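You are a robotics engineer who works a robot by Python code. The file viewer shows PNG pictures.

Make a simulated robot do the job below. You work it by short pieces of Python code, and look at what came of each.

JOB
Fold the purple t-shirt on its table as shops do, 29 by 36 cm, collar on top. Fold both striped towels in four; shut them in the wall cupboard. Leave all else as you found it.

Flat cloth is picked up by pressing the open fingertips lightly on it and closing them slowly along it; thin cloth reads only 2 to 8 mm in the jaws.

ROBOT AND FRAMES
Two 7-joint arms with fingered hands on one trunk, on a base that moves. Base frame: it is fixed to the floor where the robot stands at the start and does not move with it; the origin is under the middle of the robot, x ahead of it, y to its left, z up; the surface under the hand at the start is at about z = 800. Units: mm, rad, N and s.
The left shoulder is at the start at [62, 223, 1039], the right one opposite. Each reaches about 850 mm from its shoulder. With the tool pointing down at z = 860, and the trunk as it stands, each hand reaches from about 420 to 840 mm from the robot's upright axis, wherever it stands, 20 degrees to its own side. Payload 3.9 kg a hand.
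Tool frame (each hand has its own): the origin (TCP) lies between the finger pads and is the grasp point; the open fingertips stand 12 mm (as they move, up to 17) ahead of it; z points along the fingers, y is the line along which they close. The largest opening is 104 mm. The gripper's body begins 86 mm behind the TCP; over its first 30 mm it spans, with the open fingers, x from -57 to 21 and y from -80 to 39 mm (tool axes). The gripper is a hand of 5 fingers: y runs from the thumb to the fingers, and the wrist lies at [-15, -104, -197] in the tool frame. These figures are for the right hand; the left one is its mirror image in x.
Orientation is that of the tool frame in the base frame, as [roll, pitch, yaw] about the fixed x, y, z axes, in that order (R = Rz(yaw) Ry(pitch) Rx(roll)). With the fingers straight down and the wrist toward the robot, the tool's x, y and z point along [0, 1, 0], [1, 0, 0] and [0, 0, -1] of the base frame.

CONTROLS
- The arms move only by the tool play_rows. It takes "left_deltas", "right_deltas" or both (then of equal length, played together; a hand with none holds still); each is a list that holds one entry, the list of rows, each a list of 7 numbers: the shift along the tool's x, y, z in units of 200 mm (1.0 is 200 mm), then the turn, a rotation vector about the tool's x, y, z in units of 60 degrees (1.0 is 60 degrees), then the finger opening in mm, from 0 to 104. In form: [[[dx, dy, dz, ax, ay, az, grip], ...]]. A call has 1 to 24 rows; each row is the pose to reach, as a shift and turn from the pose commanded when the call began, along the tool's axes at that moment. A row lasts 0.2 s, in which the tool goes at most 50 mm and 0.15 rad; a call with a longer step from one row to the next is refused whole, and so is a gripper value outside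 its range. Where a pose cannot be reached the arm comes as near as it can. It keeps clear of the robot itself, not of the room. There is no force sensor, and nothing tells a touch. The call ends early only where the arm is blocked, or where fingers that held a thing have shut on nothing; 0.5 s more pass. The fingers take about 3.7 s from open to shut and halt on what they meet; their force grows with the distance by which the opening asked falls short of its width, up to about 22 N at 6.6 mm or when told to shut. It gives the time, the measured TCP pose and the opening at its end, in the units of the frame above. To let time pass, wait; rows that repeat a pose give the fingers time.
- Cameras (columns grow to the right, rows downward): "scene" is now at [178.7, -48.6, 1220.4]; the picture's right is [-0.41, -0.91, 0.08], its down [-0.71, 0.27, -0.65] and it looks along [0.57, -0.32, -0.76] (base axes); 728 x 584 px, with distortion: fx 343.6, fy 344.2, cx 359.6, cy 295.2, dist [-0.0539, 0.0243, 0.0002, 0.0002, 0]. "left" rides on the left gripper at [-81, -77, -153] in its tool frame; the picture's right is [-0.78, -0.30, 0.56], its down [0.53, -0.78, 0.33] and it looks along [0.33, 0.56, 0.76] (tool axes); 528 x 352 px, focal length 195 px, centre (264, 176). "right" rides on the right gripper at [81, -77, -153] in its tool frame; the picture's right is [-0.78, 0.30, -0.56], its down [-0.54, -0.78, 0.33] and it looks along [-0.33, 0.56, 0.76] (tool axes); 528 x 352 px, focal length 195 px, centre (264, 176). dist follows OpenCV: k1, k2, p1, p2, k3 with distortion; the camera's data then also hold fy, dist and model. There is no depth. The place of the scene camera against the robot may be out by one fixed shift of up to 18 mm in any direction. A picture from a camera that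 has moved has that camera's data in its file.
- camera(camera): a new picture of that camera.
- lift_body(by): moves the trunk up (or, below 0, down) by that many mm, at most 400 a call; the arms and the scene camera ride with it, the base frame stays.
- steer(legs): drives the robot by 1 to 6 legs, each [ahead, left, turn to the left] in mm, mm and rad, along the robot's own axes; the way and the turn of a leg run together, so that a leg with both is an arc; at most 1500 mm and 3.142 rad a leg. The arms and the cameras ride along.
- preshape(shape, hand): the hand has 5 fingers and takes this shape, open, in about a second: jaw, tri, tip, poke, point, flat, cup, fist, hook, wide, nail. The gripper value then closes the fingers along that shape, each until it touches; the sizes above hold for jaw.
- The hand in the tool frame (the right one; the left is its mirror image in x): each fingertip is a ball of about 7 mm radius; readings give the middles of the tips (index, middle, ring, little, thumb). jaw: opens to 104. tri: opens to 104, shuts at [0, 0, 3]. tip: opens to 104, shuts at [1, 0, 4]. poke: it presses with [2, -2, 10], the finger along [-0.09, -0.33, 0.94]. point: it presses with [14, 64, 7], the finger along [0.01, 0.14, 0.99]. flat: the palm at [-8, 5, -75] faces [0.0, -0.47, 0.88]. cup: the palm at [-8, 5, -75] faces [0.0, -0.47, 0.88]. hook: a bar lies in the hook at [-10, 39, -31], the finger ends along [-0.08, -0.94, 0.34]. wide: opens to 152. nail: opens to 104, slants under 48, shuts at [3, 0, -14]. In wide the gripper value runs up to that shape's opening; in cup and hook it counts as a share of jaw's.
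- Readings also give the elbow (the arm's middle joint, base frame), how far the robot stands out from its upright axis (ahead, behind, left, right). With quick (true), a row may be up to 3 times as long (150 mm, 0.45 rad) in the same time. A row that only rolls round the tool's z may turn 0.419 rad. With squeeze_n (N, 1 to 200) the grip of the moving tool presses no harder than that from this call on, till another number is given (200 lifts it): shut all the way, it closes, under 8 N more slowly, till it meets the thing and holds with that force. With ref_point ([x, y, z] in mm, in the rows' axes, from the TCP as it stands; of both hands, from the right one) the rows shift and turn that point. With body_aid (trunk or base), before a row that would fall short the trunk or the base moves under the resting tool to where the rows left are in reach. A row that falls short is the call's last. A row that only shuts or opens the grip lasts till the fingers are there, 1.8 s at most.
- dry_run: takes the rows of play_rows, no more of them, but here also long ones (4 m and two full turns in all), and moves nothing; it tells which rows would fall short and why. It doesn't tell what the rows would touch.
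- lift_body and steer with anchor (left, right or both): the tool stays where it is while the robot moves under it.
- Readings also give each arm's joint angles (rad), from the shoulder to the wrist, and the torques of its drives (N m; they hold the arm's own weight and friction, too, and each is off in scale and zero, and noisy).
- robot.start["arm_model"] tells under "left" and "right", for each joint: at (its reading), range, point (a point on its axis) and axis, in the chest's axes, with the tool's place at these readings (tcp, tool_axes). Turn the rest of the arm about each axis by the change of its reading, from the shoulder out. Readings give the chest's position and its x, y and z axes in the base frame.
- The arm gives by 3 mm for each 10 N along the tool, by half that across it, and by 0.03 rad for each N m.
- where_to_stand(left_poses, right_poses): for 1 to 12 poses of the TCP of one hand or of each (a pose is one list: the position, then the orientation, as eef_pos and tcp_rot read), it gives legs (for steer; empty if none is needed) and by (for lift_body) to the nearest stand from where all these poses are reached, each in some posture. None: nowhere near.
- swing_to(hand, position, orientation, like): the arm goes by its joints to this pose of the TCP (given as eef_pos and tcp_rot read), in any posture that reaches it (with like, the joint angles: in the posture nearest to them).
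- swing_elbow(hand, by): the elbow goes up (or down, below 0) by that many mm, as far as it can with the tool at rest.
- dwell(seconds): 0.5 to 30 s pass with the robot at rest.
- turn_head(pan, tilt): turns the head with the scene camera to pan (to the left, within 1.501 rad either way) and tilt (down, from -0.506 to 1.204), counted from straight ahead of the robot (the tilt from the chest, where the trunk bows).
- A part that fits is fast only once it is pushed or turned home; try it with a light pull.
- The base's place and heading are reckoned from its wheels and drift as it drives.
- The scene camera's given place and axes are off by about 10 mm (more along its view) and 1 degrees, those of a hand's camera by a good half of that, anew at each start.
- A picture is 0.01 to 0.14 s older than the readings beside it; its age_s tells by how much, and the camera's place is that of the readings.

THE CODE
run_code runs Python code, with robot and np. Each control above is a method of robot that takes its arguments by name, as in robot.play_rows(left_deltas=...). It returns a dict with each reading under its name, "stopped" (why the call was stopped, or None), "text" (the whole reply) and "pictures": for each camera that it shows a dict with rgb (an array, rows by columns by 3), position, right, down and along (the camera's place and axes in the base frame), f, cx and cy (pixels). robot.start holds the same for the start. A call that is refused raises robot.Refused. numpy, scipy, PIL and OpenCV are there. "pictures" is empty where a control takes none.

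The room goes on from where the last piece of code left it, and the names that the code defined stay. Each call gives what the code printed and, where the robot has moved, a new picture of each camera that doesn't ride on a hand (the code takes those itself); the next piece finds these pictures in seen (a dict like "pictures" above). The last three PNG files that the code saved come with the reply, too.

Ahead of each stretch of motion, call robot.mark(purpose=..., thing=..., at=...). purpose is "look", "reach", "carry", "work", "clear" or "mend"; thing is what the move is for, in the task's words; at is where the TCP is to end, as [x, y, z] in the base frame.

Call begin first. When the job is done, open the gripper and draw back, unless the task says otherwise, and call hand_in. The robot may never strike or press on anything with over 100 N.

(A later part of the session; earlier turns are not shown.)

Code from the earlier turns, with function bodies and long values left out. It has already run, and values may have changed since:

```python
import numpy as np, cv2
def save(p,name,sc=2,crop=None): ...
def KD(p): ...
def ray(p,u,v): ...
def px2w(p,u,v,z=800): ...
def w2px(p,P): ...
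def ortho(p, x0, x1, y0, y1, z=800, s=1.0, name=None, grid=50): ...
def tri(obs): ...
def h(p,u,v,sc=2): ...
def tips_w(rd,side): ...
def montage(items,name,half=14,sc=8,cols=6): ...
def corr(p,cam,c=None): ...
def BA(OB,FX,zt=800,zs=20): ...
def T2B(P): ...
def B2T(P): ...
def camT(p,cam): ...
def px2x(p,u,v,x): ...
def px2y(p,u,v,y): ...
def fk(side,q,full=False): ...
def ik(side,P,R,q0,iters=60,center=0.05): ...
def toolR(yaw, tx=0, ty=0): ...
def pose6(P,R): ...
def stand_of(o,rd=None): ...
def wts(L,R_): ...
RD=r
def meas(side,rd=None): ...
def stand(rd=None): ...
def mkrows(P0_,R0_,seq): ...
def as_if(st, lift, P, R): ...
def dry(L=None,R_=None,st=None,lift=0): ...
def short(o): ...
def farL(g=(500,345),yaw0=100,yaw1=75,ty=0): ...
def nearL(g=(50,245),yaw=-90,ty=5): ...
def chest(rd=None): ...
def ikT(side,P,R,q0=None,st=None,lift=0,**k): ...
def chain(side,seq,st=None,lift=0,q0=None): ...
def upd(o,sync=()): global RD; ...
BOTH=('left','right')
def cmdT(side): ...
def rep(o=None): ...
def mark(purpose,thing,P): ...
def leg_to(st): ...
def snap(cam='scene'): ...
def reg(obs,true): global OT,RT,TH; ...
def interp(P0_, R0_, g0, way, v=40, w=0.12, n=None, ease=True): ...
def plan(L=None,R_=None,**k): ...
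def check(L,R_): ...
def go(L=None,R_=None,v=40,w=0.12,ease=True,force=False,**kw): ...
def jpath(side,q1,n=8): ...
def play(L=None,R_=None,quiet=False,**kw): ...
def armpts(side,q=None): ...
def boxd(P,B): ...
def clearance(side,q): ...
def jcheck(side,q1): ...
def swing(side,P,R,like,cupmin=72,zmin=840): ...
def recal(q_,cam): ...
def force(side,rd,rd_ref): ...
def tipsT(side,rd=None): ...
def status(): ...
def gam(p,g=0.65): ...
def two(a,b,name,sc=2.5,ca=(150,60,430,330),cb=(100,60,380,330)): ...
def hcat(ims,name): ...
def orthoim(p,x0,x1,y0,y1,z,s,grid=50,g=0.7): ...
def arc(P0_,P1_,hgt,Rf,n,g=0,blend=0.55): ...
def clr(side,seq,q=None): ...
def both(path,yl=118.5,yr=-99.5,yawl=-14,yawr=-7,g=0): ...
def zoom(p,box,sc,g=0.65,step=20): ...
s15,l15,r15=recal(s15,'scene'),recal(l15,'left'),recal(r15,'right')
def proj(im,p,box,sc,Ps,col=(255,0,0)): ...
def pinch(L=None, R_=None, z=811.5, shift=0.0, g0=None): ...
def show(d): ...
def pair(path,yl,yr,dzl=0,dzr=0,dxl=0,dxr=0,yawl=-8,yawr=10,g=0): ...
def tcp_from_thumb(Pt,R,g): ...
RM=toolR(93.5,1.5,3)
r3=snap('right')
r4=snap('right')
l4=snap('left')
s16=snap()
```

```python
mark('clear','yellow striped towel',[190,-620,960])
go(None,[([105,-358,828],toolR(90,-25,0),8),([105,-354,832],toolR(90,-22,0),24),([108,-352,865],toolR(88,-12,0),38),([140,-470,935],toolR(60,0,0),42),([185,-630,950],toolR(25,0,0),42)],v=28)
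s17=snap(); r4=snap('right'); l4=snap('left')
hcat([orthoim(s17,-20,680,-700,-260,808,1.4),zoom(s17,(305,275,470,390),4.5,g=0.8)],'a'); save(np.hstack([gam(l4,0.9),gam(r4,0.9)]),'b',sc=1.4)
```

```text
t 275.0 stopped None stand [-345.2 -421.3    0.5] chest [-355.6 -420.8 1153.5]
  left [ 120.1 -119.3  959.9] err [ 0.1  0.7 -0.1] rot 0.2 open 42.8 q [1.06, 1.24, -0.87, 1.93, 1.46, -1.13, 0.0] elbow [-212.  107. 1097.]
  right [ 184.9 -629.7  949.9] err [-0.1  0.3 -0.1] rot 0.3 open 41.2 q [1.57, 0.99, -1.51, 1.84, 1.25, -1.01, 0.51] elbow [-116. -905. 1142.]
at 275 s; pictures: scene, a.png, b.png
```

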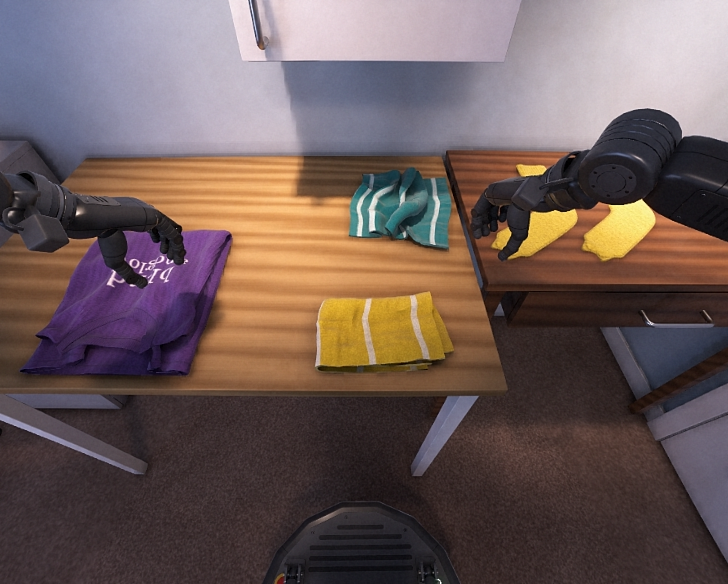

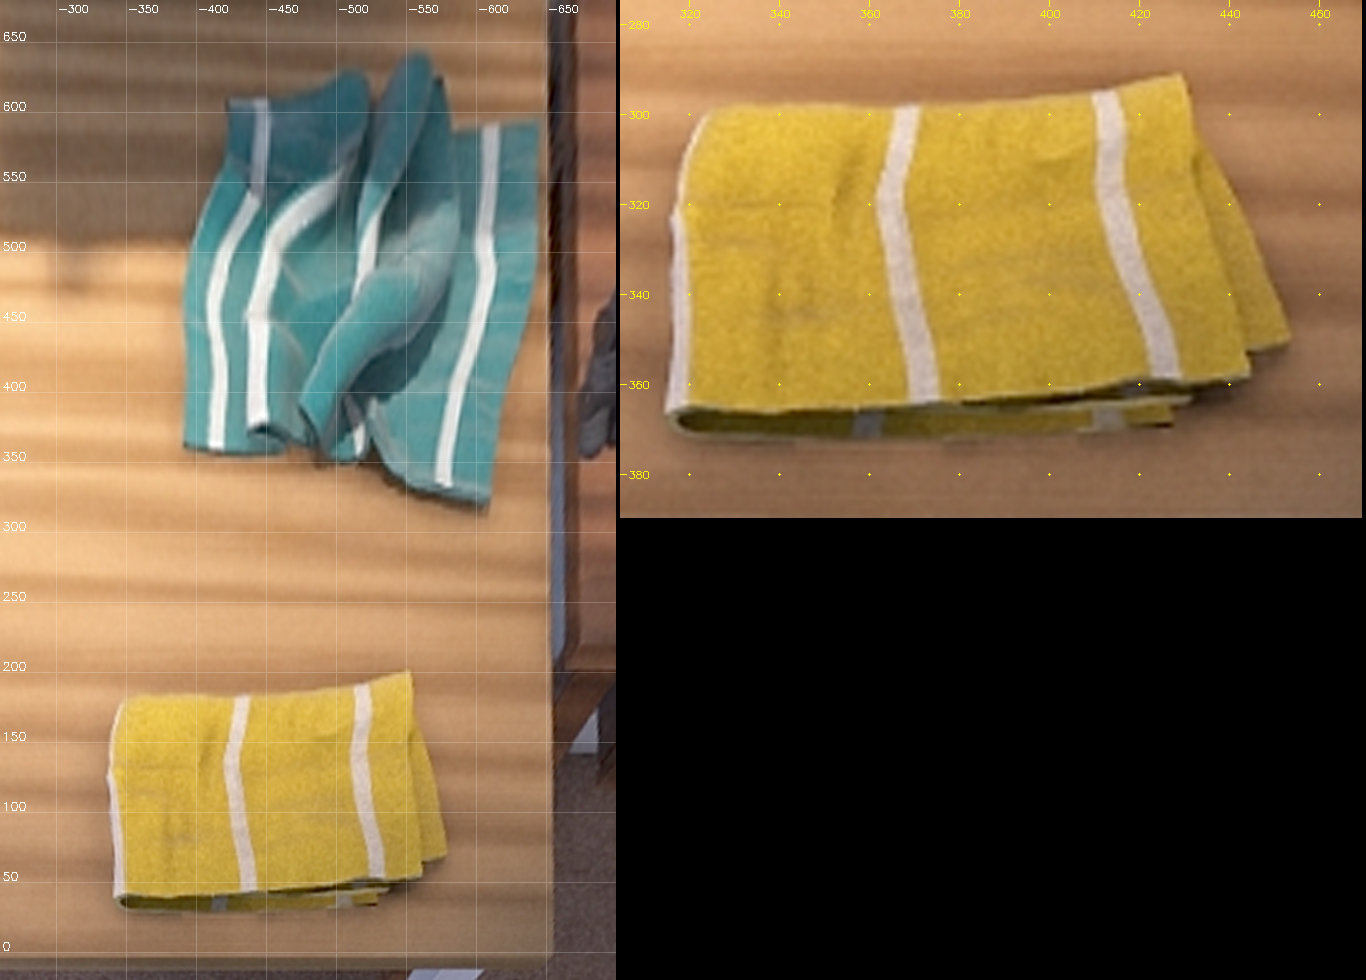

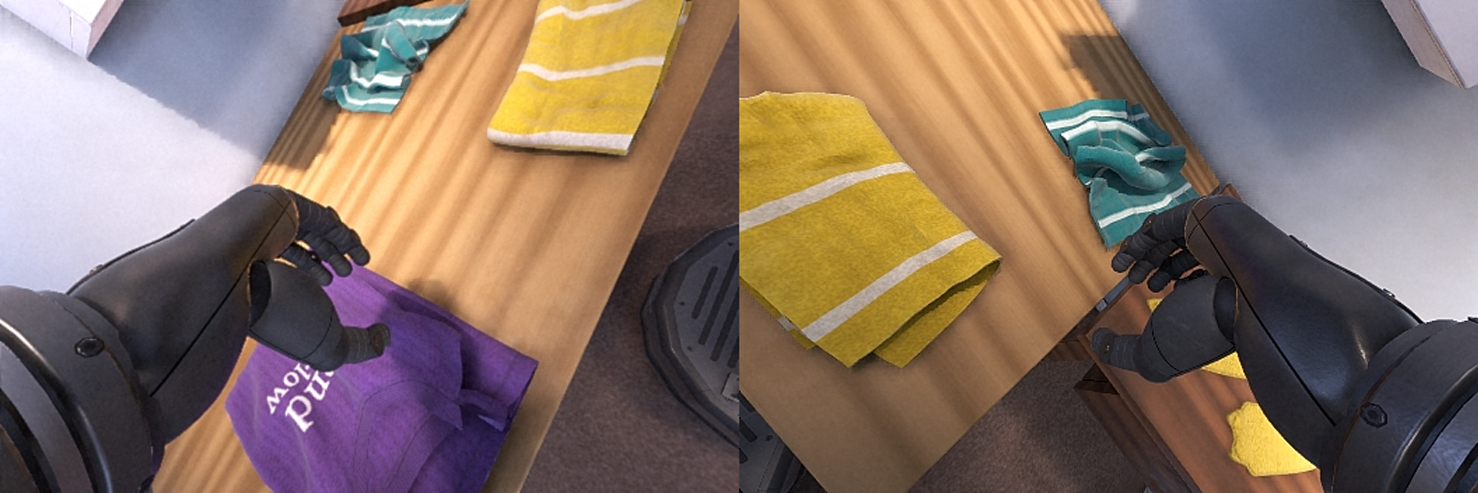

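```python
print('desk corner',tri([(s17,487,285),h(l15,545,37,1.4)]), tri([(s17,447,150.5),h(l15,350,50,1.4)]))
mark('reach','teal striped towel, near corners',[390,-408,812])
upd(robot.steer(legs=[leg_to((-215,-420,0))]),BOTH); rep()
s18=snap(); l4=snap('left'); r4=snap('right')
hcat([orthoim(s18,-20,740,-720,-100,803,1.2)],'a')
```

```text
desk corner (array([ 202. , -662.2,  825.9]), [0.4187261061602717, 0.41872610616017625]) (array([ 689.1, -661.5,  831.2]), [0.4657878238413951, 0.4657878238417194])
t 277.0 stopped None stand [-214.5 -419.6   -0.2] chest [-226.7 -419.3 1153.5]
  left [ 251.7 -122.4  960.1] err [0. 0. 0.] rot 0.0 open 42.8 q [1.06, 1.24, -0.87, 1.93, 1.46, -1.13, 0.0] elbow [ -77.  107. 1097.]
  right [ 311.6 -633.6  950.4] err [0. 0. 0.] rot 0.0 open 41.2 q [1.57, 0.99, -1.51, 1.84, 1.25, -1.01, 0.51] elbow [   8. -905. 1142.]
at 277 s; pictures: scene, a.png
```

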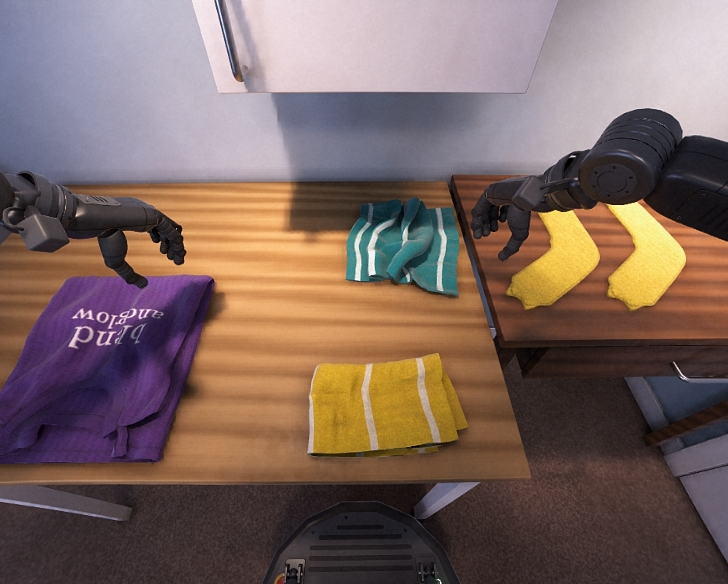

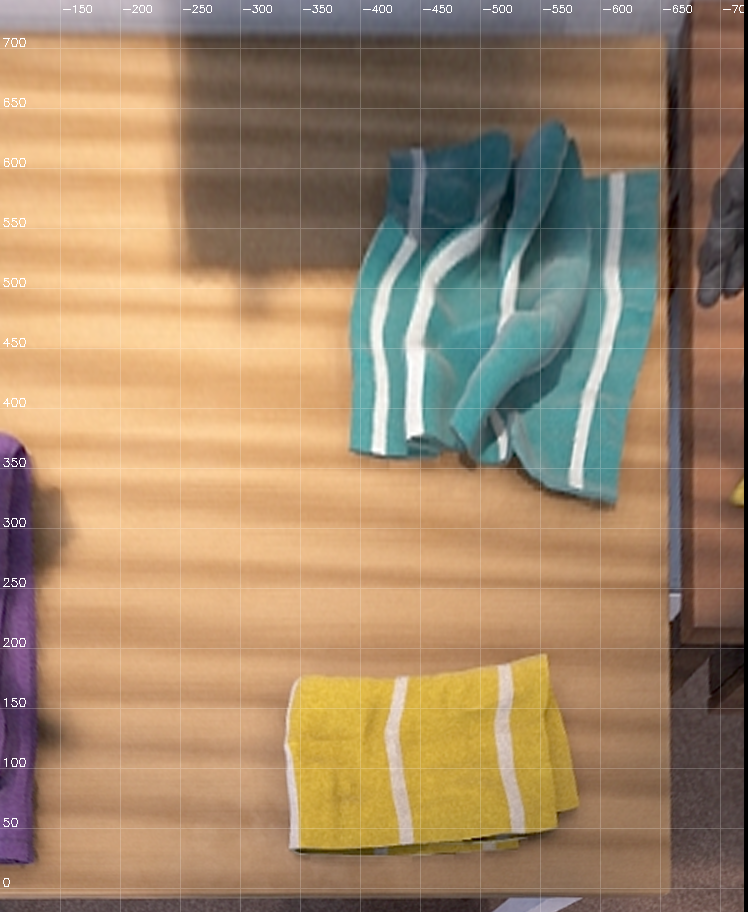

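```python
reg([(-3.5,-400)],[(0,-400)])
RTl=toolR(-12,0,0);RTr=toolR(4,0,0)
wl=[([340,-340,890],toolR(-20,0,0),42),([395,-409,846],RTl,42)];wr=[([355,-594,846],RTr,42)]
print(clr('left',wl),clr('right',wr))
go(wl,wr,v=32)
l2=snap('left'); r2=snap('right')
def ortips(p,side,x0,x1,y0,y1,z,s):
    im=orthoim(p,x0,x1,y0,y1,z,s,grid=20,g=0.9)
    for P in tipsT(side): cv2.circle(im,(int((y1-P[1])*s),int((x1-P[0])*s)),int(7*s),(255,0,0),1)
    return im
hcat([ortips(l2,'left',320,480,-500,-350,804,3.6),ortips(r2,'right',280,440,-660,-510,806,3.6)],'a')
```

```text
reg [-3.5  0. ] 0.0 res 0.0
[(191, 0, 1024), (166, 0, 1013)] [(205, 0, 1095)]
t 280.8 stopped None stand [-211.  -419.6   -0.2] chest [-221.9 -420.5 1153.5]
  left [ 396.2 -408.9  846.3] err [1.2 0.1 0.3] rot 0.1 open 41.9 q [1.15, 0.24, -1.16, 1.33, 0.61, -1.24, 0.79] elbow [ 106. -136. 1012.]
  right [ 355.5 -595.1  845.6] err [ 0.5 -1.1 -0.4] rot 0.3 open 41.2 q [1.39, 0.74, -1.57, 1.69, 0.81, -1.06, 1.07] elbow [  62. -851. 1091.]
at 281 s; pictures: scene, a.png
```

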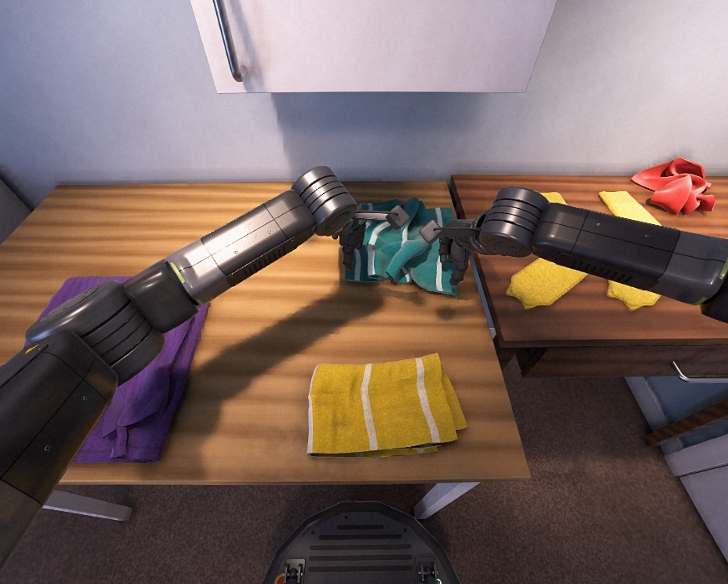

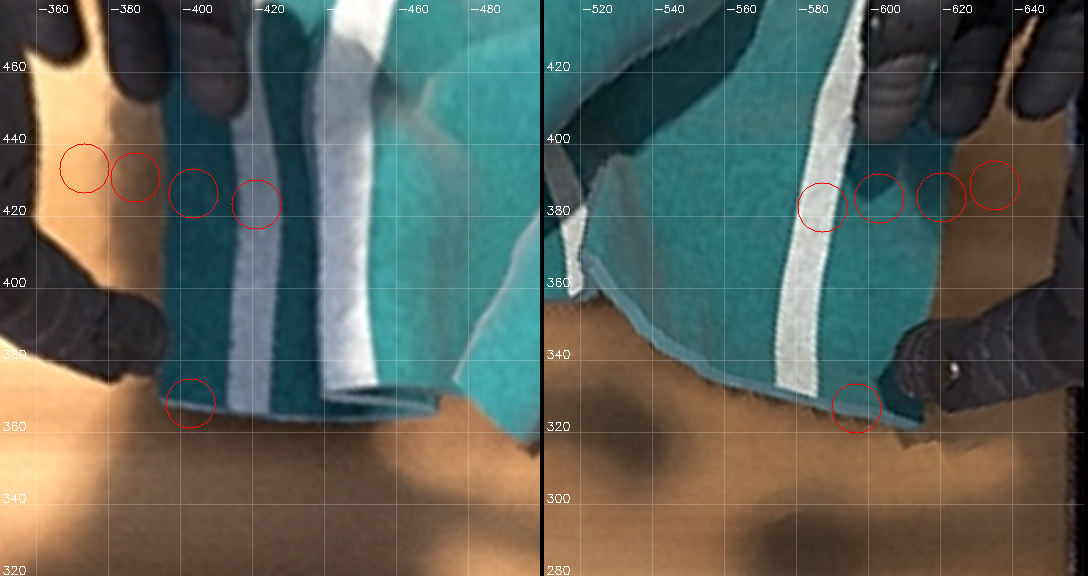

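```python
mark('work','teal striped towel, lift by its long edge',[275,-590,1065])
pinch(([399,-412,811.5],toolR(-12,0,1),42,0.2),([356,-591,811.5],toolR(4,0,1),42,0.2)); print(tipsT('left')[:,2],tipsT('right')[:,2])
wl=[([385,-392,850],toolR(-12,0,-2),0),([335,-320,940],toolR(-10,0,-8),0),([285,-255,1020],toolR(-8,0,-12),0),([265,-228,1070],toolR(-8,0,-12),0)]
wr=[([355,-591,850],toolR(4,0,-2),0),([325,-592,940],toolR(6,0,-8),0),([285,-592,1020],toolR(8,0,-12),0),([265,-592,1070],toolR(8,0,-12),0)]
print(clr('left',wl),clr('right',wr))
if RD['left_opening']>2.5 and RD['right_opening']>2.5: go(wl,wr,v=24)
s16=snap(); l3=snap('left'); r3=snap('right'); save(np.hstack([gam(l3,0.9),gam(r3,0.9)]),'a',sc=1.4)
```

```text
t 285.5 stopped None stand [-211.  -419.6   -0.2] chest [-223.7 -420.5 1153.5]
  left [ 403.2 -413.9  814.7] err [ 0.6 -1.1  3.2] rot 0.4 open 3.9 q [1.12, 0.2, -1.17, 1.22, 0.59, -1.16, 0.76] elbow [ 104. -150. 1002.]
  right [ 360.1 -590.1  814.1] err [0.4 0.6 2.6] rot 0.5 open 6.7 q [1.33, 0.7, -1.58, 1.61, 0.78, -1.0, 1.07] elbow [  67. -839. 1074.]
[809.9 810.  813.6 826.2 814.2] [810.5 811.  812.3 825.9 813.8]
[(180, 0, 1006), (192, 0, 1030), (188, 0, 1065), (182, 0, 1091)] [(210, 0, 1088), (201, 0, 1123), (188, 0, 1155), (182, 0, 1178)]
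t 290.0 stopped None stand [-211.  -419.6   -0.2] chest [-223.4 -419.5 1154.4]
  left [ 265.3 -227.5 1069.6] err [ 0.3  0.5 -0.4] rot 0.2 open 3.2 q [1.29, 0.88, -0.83, 2.2, 0.92, -1.62, 0.89] elbow [  27.   48. 1093.]
  right [ 264.7 -592.6 1069.3] err [-0.3 -0.6 -0.7] rot 0.2 open 5.8 q [1.74, 0.96, -1.37, 2.2, 1.02, -1.4, 1.11] elbow [  18. -899. 1179.]
at 290 s; pictures: scene, a.png
```

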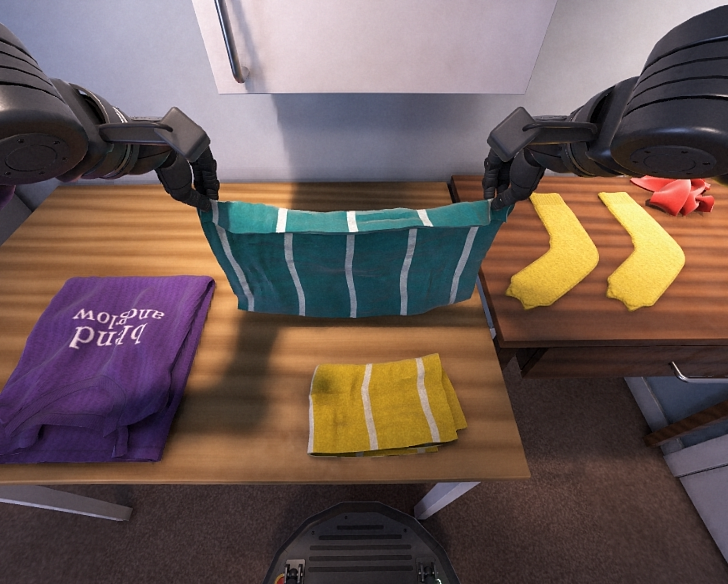

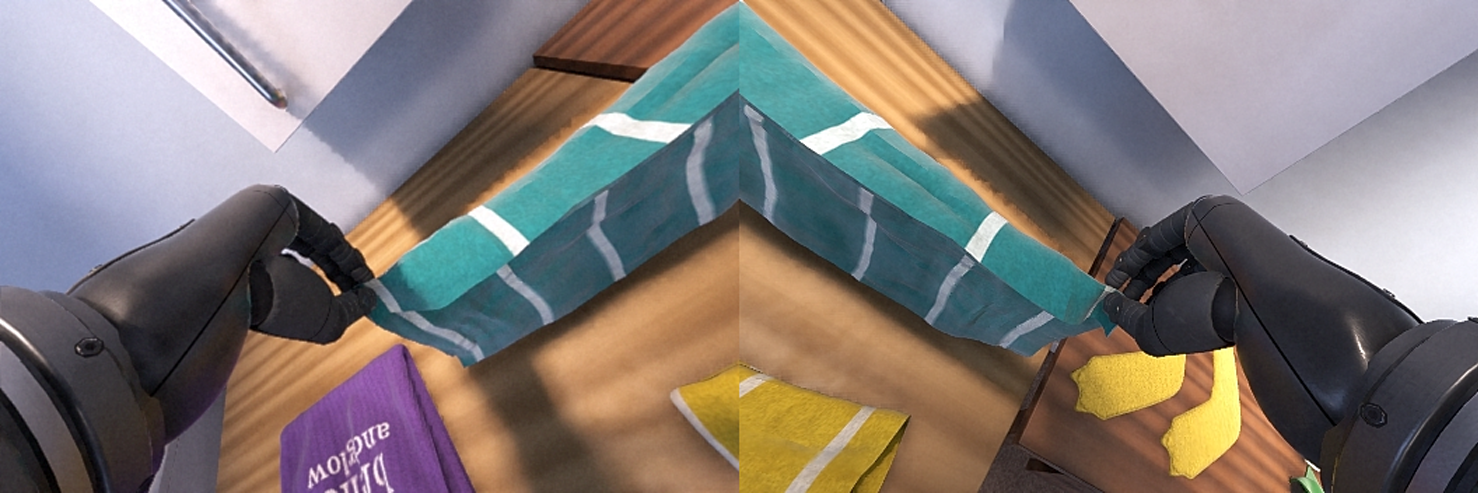

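```python
hb=show({'b1':[(s16,251,311),h(l3,480,359,1.4)],'b2':[(s16,302,316),h(l3,549,322,1.4)],'b3':[(s16,353,317),h(l3,619,279,1.4),h(r3,860-739,279,1.4)],
'b4':[(s16,403,315),h(r3,931-739,323,1.4)],'b5':[(s16,451,304),h(r3,1005-739,346,1.4)],
't2':[(s16,281,232),h(l3,520,250,1.4)],'t3':[(s16,352,232),h(l3,680,135,1.4),h(r3,808-739,152,1.4)],'t4':[(s16,428,226),h(r3,972-739,255,1.4)]})
```

```text
b1 [ 276.7 -222.9  824.6] [1.9 1.9]
b2 [ 270.8 -316.7  817.8] [2.9 2.9]
b3 [ 275.  -408.9  804.5] [1.5 0.8 0.9]
b4 [ 274.5 -501.   809.7] [1. 1.]
b5 [ 299.7 -594.9  809.2] [0.6 0.6]
t2 [ 233.1 -323.6 1051.1] [1.1 1.1]
t3 [ 233.2 -412.6 1048.9] [2.4 1.5 1.7]
t4 [ 235.6 -503.3 1056.1] [0.1 0.1]
at 290 s; pictures: none, as the robot has not moved
```

```python
mark('work','teal striped towel, first fold',[452,-588,912])
a,b=pair([(235,1084,-8),(205,1082,-4),(228,1056,-4),(287,1003,-6),(352,950,-9),(410,912,-12),(452,912,-13)],-224,-588,dzl=-4,yawl=-6,yawr=8)
print(clr('left',a),clr('right',b))
go(a,b,v=24)
s16=snap(); hcat([orthoim(s16,100,560,-700,-100,803,1.5)],'b')
```

```text
[(208, 0, 1102), (238, 0, 1106), (223, 0, 1092), (197, 0, 1064), (178, 0, 1039), (163, 0, 1023), (135, 0, 1027)] [(207, 0, 1191), (237, 0, 1195), (222, 0, 1182), (195, 0, 1155), (175, 0, 1127), (159, 0, 1107), (130, 0, 1106)]
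t 294.9 stopped None stand [-211.  -419.6   -0.2] chest [-222.2 -419.6 1154.5]
  left [ 451.9 -224.3  908.3] err [-0.1 -0.3  0.3] rot 0.3 open 3.2 q [1.14, 0.62, -1.04, 1.46, 0.61, -1.04, 0.69] elbow [  65.  -20. 1033.]
  right [ 451.7 -588.2  912.3] err [-0.3 -0.2  0.3] rot 0.2 open 4.8 q [1.45, 0.64, -1.52, 1.46, 0.75, -0.89, 0.94] elbow [  85. -824. 1107.]
at 295 s; pictures: scene, b.png
```

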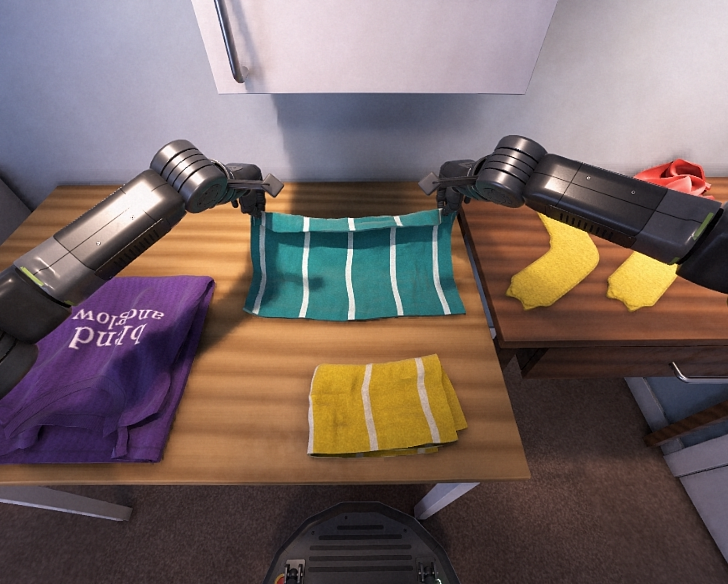

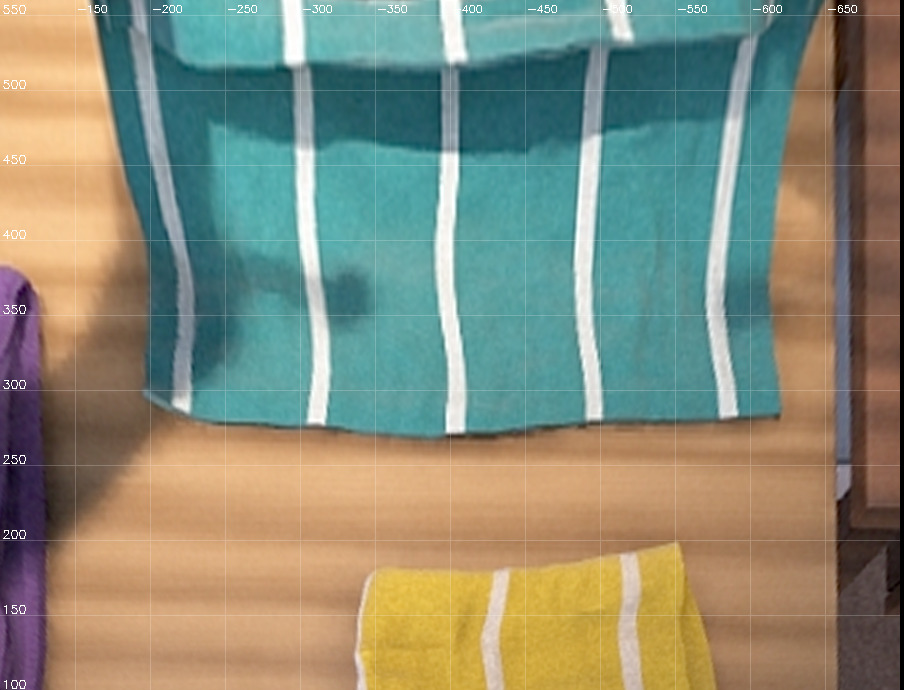

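```python
a,b=pair([(415,918,-10),(368,880,-8),(322,836,-8)],-218,-583,dzl=-2,yawl=-4,yawr=5)
go(a,b,v=18)
s16=snap(); l3=snap('left'); r3=snap('right')
hcat([orthoim(s16,200,480,-680,-140,806,1.7)],'b'); save(np.hstack([gam(l3,0.9),gam(r3,0.9)]),'a',sc=1.4)
```

```text
t 297.7 stopped None stand [-211.  -419.6   -0.2] chest [-223.  -419.4 1153.5]
  left [ 321.6 -217.8  834.5] err [-0.4  0.2  0.5] rot 0.1 open 3.2 q [0.89, 0.84, -1.07, 1.9, 0.47, -1.15, 0.97] elbow [  -5.   35. 1004.]
  right [ 322.5 -583.3  835.8] err [ 0.5 -0.3 -0.2] rot 0.2 open 4.8 q [1.29, 0.81, -1.58, 1.89, 0.5, -1.09, 1.28] elbow [  42. -865. 1072.]
at 298 s; pictures: scene, b.png, a.png
```

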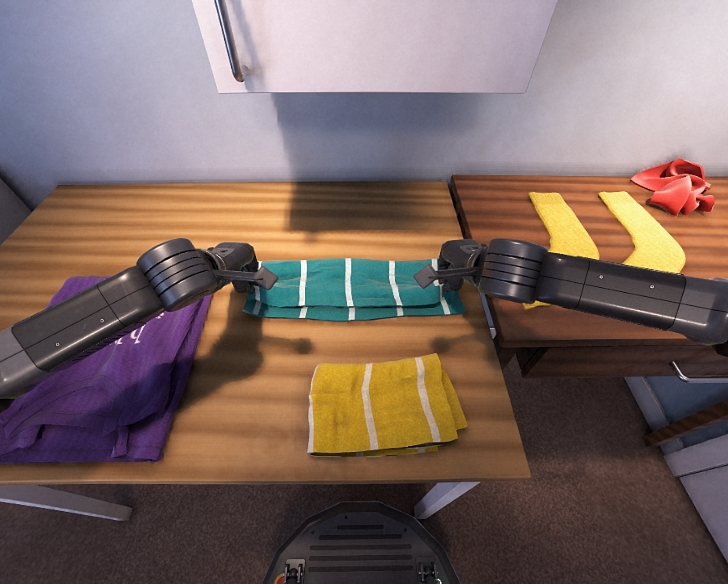

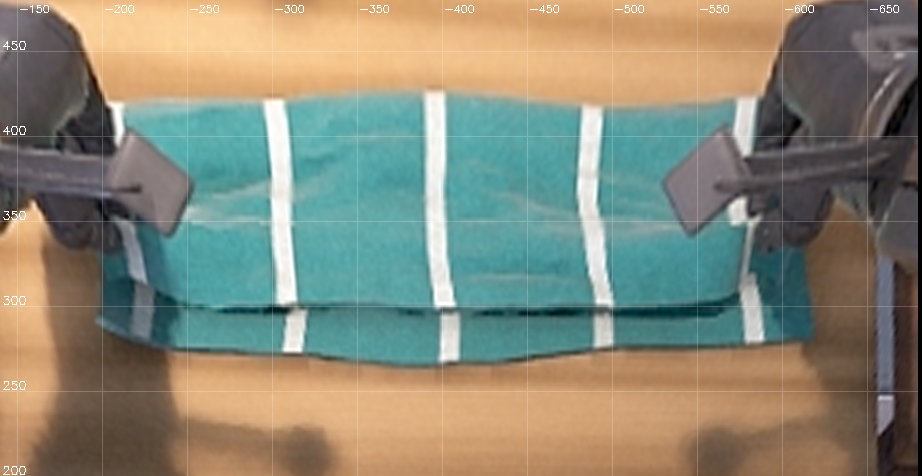

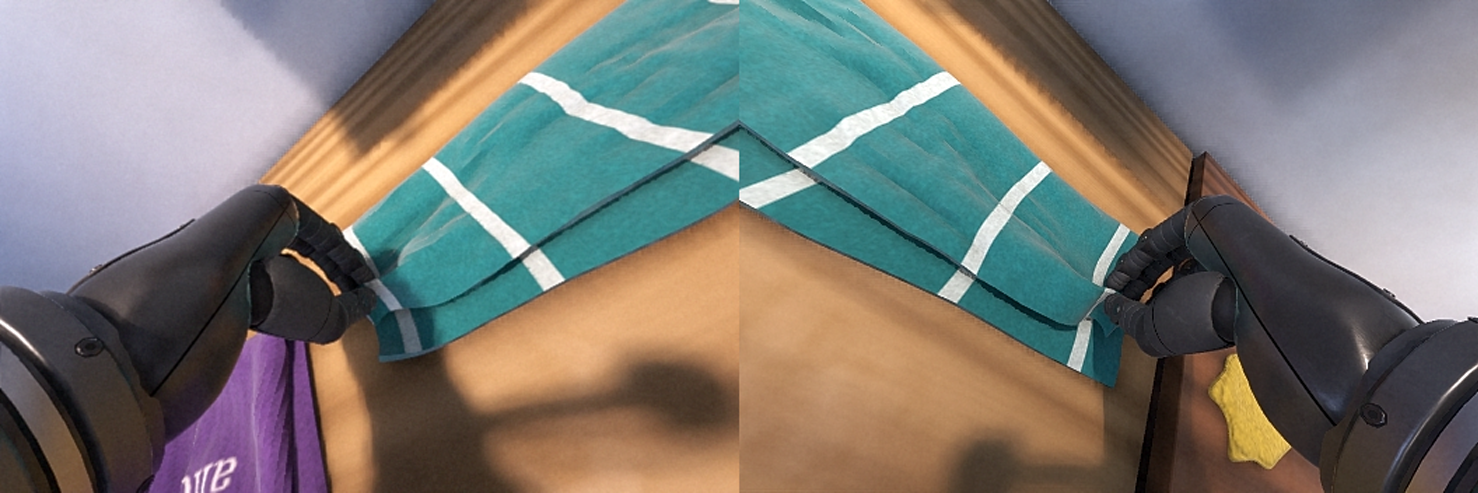

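```python
a,b=pair([(322,856,-8),(306,850,-8),(297,830,-8)],-219,-585,dzl=-1,yawl=-4,yawr=5)
go(a,b,v=10)
s16=snap(); l3=snap('left'); r3=snap('right')
hcat([orthoim(s16,200,480,-680,-140,806,1.7)],'b'); save(np.hstack([gam(l3,0.9),gam(r3,0.9)]),'a',sc=1.4)
```

```text
t 299.9 stopped None stand [-211.  -419.6   -0.2] chest [-223.2 -419.4 1154.1]
  left [ 297.3 -218.8  828.8] err [ 0.3  0.2 -0.2] rot 0.1 open 3.2 q [0.86, 0.88, -1.09, 1.98, 0.43, -1.17, 1.03] elbow [ -17.   45. 1005.]
  right [ 297.6 -585.1  829.8] err [ 0.6 -0.1 -0.2] rot 0.1 open 4.8 q [1.26, 0.84, -1.59, 1.98, 0.45, -1.11, 1.33] elbow [  32. -874. 1070.]
at 300 s; pictures: scene, b.png, a.png
```

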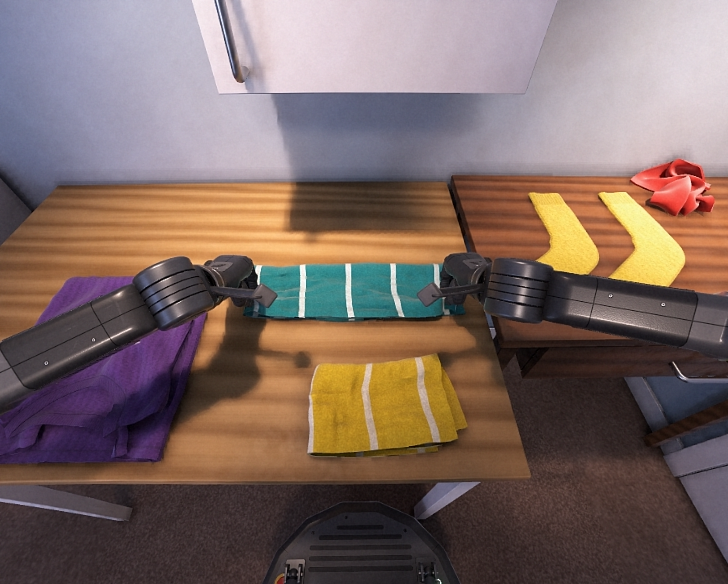

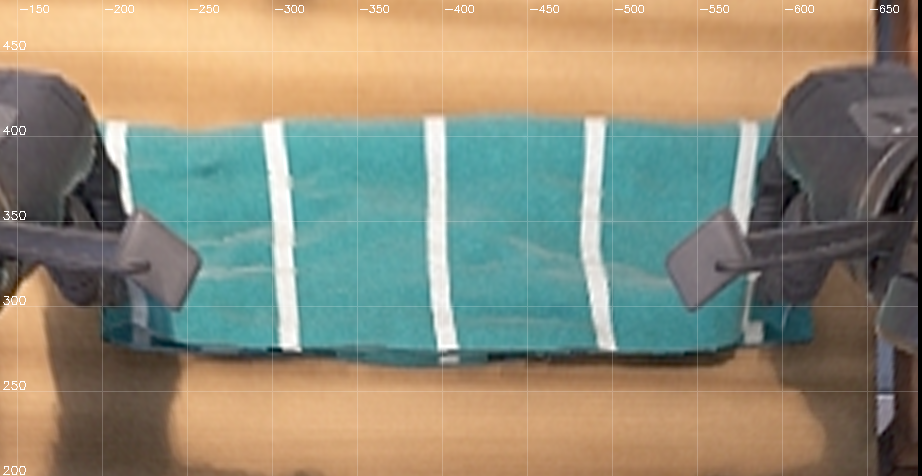

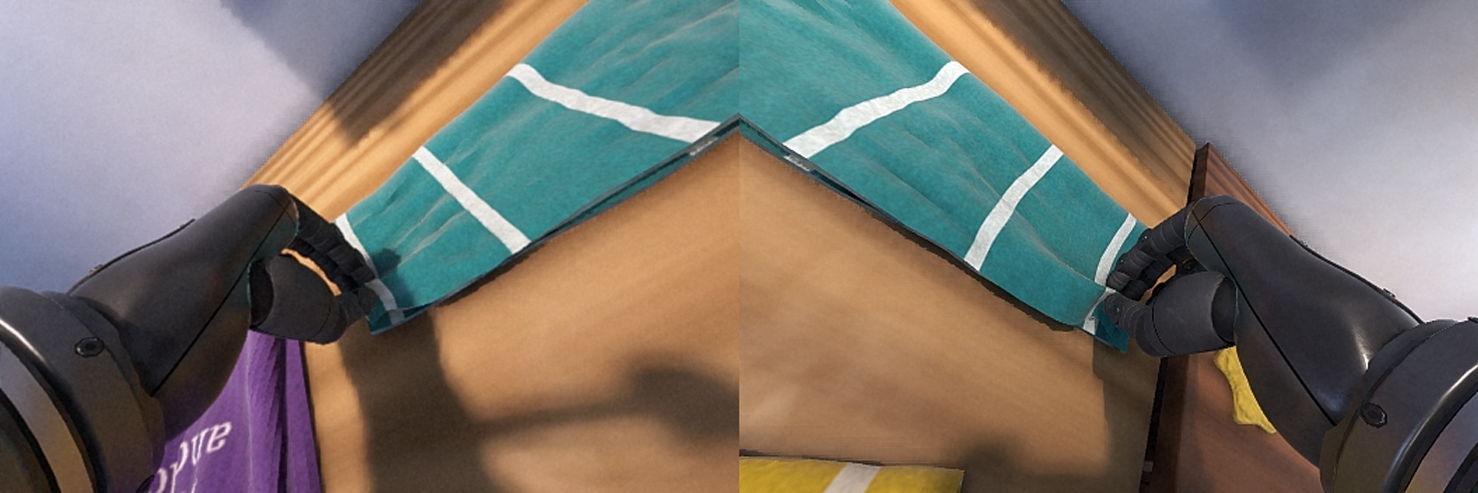

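```python
mark('clear','teal striped towel',[290,-600,920])
go([([298,-219,830],toolR(-4,0,-8),14),([298,-218,845],toolR(-4,0,-8),28),([295,-205,885],toolR(-18,0,-4),38),([280,-170,930],toolR(-40,0,0),44)],
   [([298,-585,831],toolR(5,0,-8),14),([298,-586,846],toolR(5,0,-8),28),([296,-595,886],toolR(20,0,-4),38),([290,-610,925],toolR(42,0,0),48)],v=20)
s16=snap(); l3=snap('left'); r3=snap('right')
hcat([orthoim(s16,200,480,-680,-140,808,1.7)],'b'); save(np.hstack([gam(l3,0.9),gam(r3,0.9)]),'a',sc=1.4)
```

```text
t 303.2 stopped None stand [-211.  -419.6   -0.2] chest [-223.  -419.3 1153. ]
  left [ 280.2 -169.6  929.9] err [ 0.2  0.4 -0.1] rot 0.3 open 43.5 q [1.12, 1.09, -1.0, 1.87, 1.39, -1.09, -0.0] elbow [ -33.   86. 1080.]
  right [ 290.7 -609.7  925.3] err [0.7 0.3 0.3] rot 0.4 open 46.7 q [1.57, 1.0, -1.59, 1.86, 1.43, -0.87, 0.16] elbow [   9. -907. 1140.]
at 303 s; pictures: scene, b.png, a.png
```

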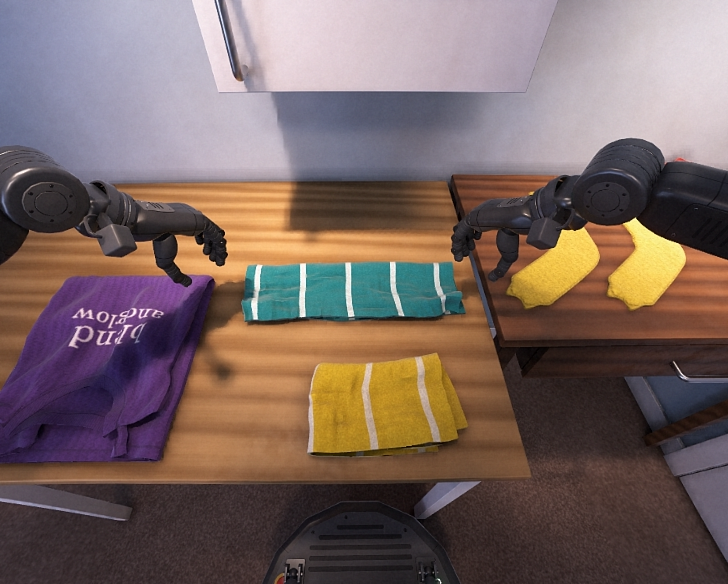

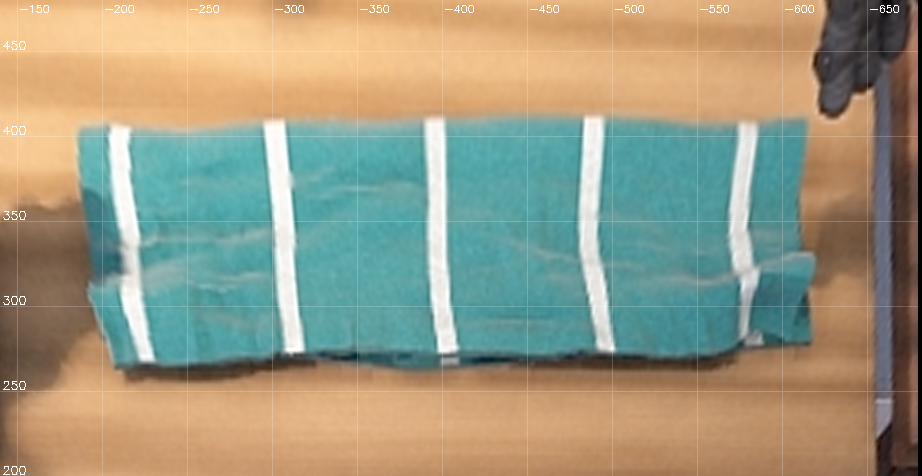

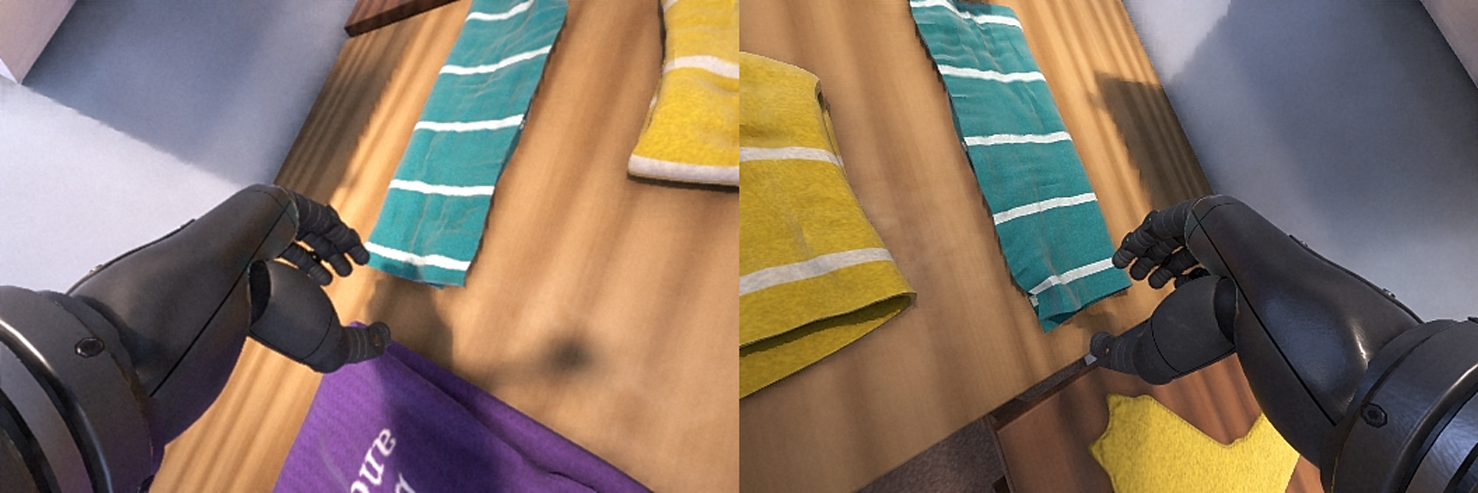

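```python
mark('reach','teal striped towel, its middle',[335,-404,813])
RM=toolR(90.5,2,3)
go([([215,-90,955],toolR(-40,0,0),44)],[([325,-480,880],toolR(72,0,2),68),([335,-404,836],RM,80)],v=32,quiet=True)
r2=snap('right')
mark('work','teal striped towel, second fold',[295,-404,1035])
P=np.array([335,-404,812.])
seq=[([335,-404,z],RM,80) for z in (826,818,812,812)]+[(P,RM,g) for g in list(np.linspace(75,0,15))+[0,0,0]]
play(None,seq); print(tipsT('right')[:,2])
r3=snap('right')
if RD['right_opening']>5:
    go(None,[([335,-404,860],RM,0),([318,-404,950],toolR(90,0,0),0),([295,-404,1030],toolR(90,0,-2),0)],v=22)
r4=snap('right'); l4=snap('left'); s16=snap(); save(np.hstack([gam(r3,0.9),gam(r4,0.9)]),'a',sc=1.4)
hcat([zoom(s16,(290,160,430,340),4.2,g=0.6),zoom(l4,(200,0,400,180),4.2,g=0.8)],'b')
```

```text
t 313.1 stopped None stand [-211.  -419.6   -0.2] chest [-223.6 -417.6 1152.7]
  left [214.8 -89.1 954.9] err [-0.2  0.9 -0.1] rot 0.1 open 43.5 q [1.04, 1.43, -0.92, 2.0, 1.63, -1.03, -0.18] elbow [-125.  125. 1126.]
  right [ 335.9 -401.5  816.5] err [0.9 2.5 4.5] rot 0.4 open 14.7 q [1.32, 0.23, -1.45, 0.96, 1.92, -1.06, -1.04] elbow [ 124. -699. 1055.]
[813.5 813.9 815.2 826.4 815. ]
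t 316.3 stopped None stand [-211.  -419.6   -0.2] chest [-222.8 -417.7 1153.4]
  left [215.4 -89.1 954.7] err [ 0.4  0.9 -0.3] rot 0.1 open 43.5 q [1.04, 1.43, -0.92, 2.0, 1.63, -1.03, -0.18] elbow [-125.  125. 1127.]
  right [ 294.9 -403.5 1030. ] err [-0.1  0.5 -0. ] rot 0.3 open 12.9 q [1.69, 0.39, -1.42, 1.38, 1.93, -1.2, -0.62] elbow [ 126. -749. 1174.]
at 316 s; pictures: scene, a.png, b.png
```

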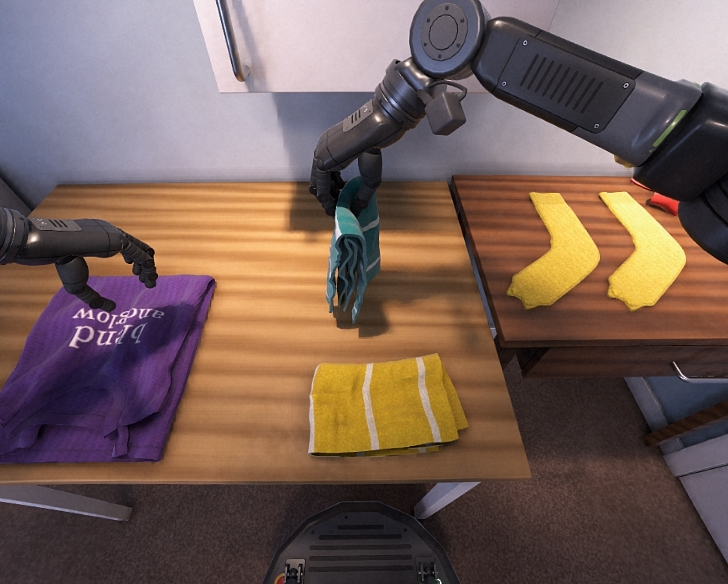

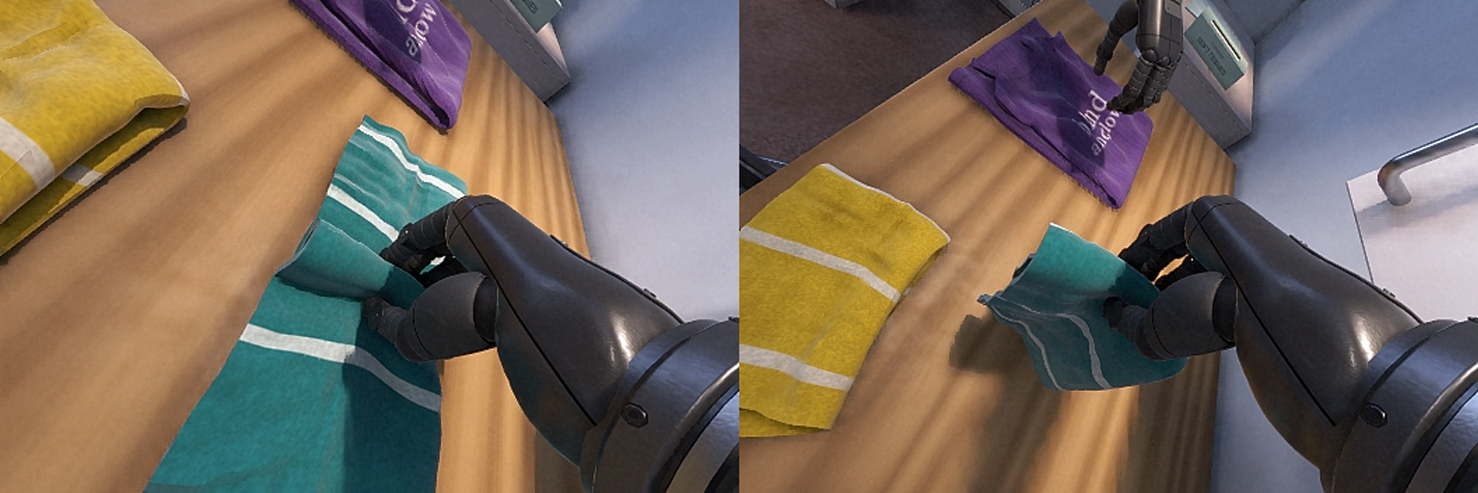

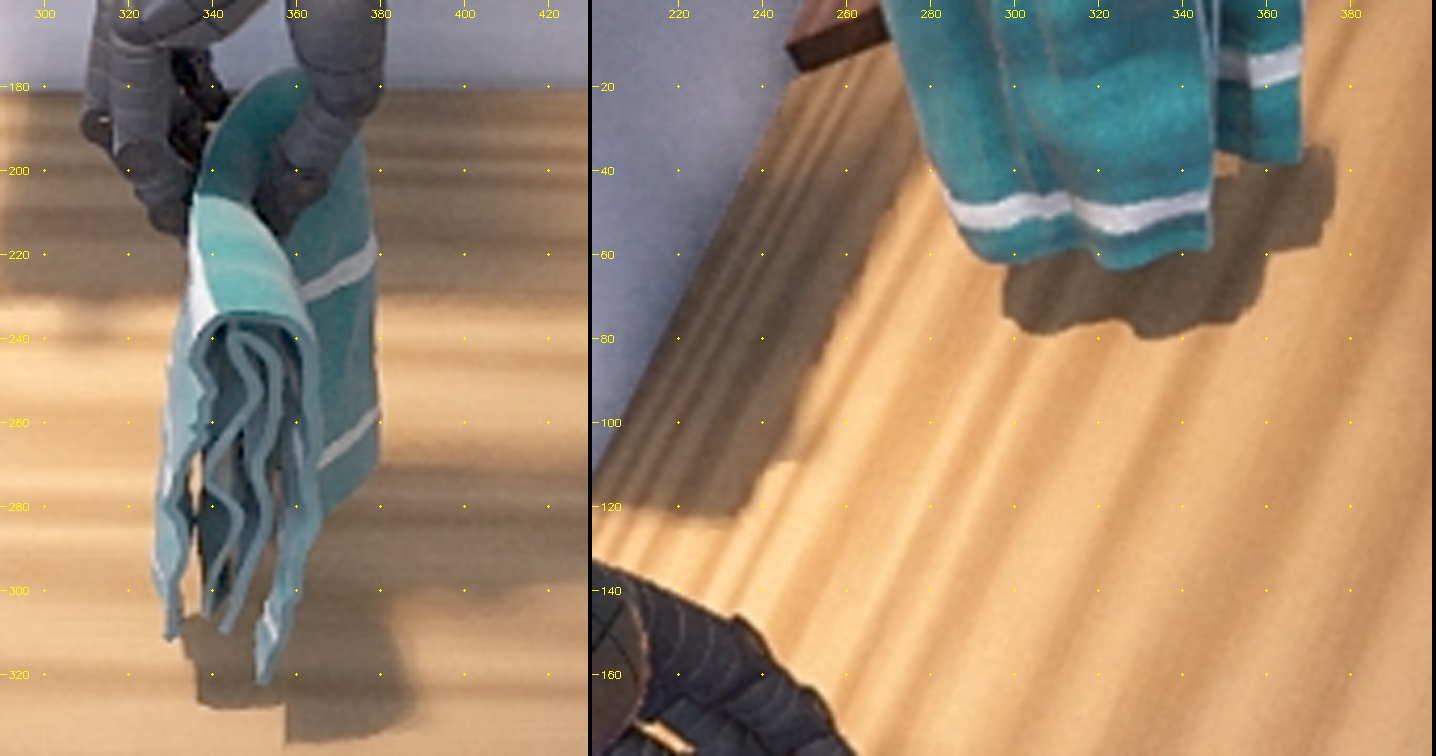

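```python
mark('work','teal striped towel, lay it down folded in four',[310,-372,832])
w=[([300,-520,1022],toolR(90,0,-2),0),([305,-605,1008],toolR(90,0,-2),0)]
print(clr('right',w))
go(None,w,v=32,quiet=True)
go(None,[([308,-582,978],toolR(90,0,-2),0),([310,-525,925],toolR(90,-8,0),0),([310,-445,866],toolR(90,-20,0),0),([310,-385,834],toolR(90,-30,0),0)],v=22)
s16=snap()
mark('clear','teal striped towel',[250,-560,960])
go(None,[([310,-380,832],toolR(90,-30,0),14),([310,-368,840],toolR(90,-28,0),32),([308,-352,880],toolR(88,-16,0),42),([270,-450,945],toolR(62,0,0),44),([230,-600,965],toolR(30,0,0),44)],v=28)
s17=snap(); r4=snap('right'); l4=snap('left')
hcat([orthoim(s17,-20,450,-700,-260,810,1.6),zoom(s17,(305,255,470,350),4.5,g=0.7)],'a')
```

```text
[(129, 0, 1161), (127, 0, 1151)]
t 322.4 stopped None stand [-211.  -419.6   -0.2] chest [-222.8 -416.5 1153.4]
  left [215.3 -88.9 954.6] err [ 0.3  1.1 -0.4] rot 0.1 open 43.5 q [1.04, 1.43, -0.92, 2.0, 1.63, -1.03, -0.18] elbow [-125.  125. 1127.]
  right [ 310.3 -384.5  834.5] err [0.3 0.5 0.5] rot 0.4 open 10.8 q [1.51, -0.02, -1.7, 0.95, 1.61, -1.3, -0.6] elbow [ 140. -615. 1110.]
t 327.2 stopped None stand [-211.  -419.6   -0.2] chest [-223.6 -418.9 1152.7]
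  left [214.7 -89.6 955.1] err [-0.3  0.4  0.1] rot 0.1 open 43.5 q [1.04, 1.43, -0.92, 2.0, 1.63, -1.03, -0.18] elbow [-125.  126. 1126.]
  right [ 229.8 -599.8  964.8] err [-0.2  0.2 -0.2] rot 0.2 open 43.0 q [1.56, 1.08, -1.45, 2.17, 1.21, -1.09, 0.64] elbow [ -14. -923. 1142.]
at 327 s; pictures: scene, a.png
```

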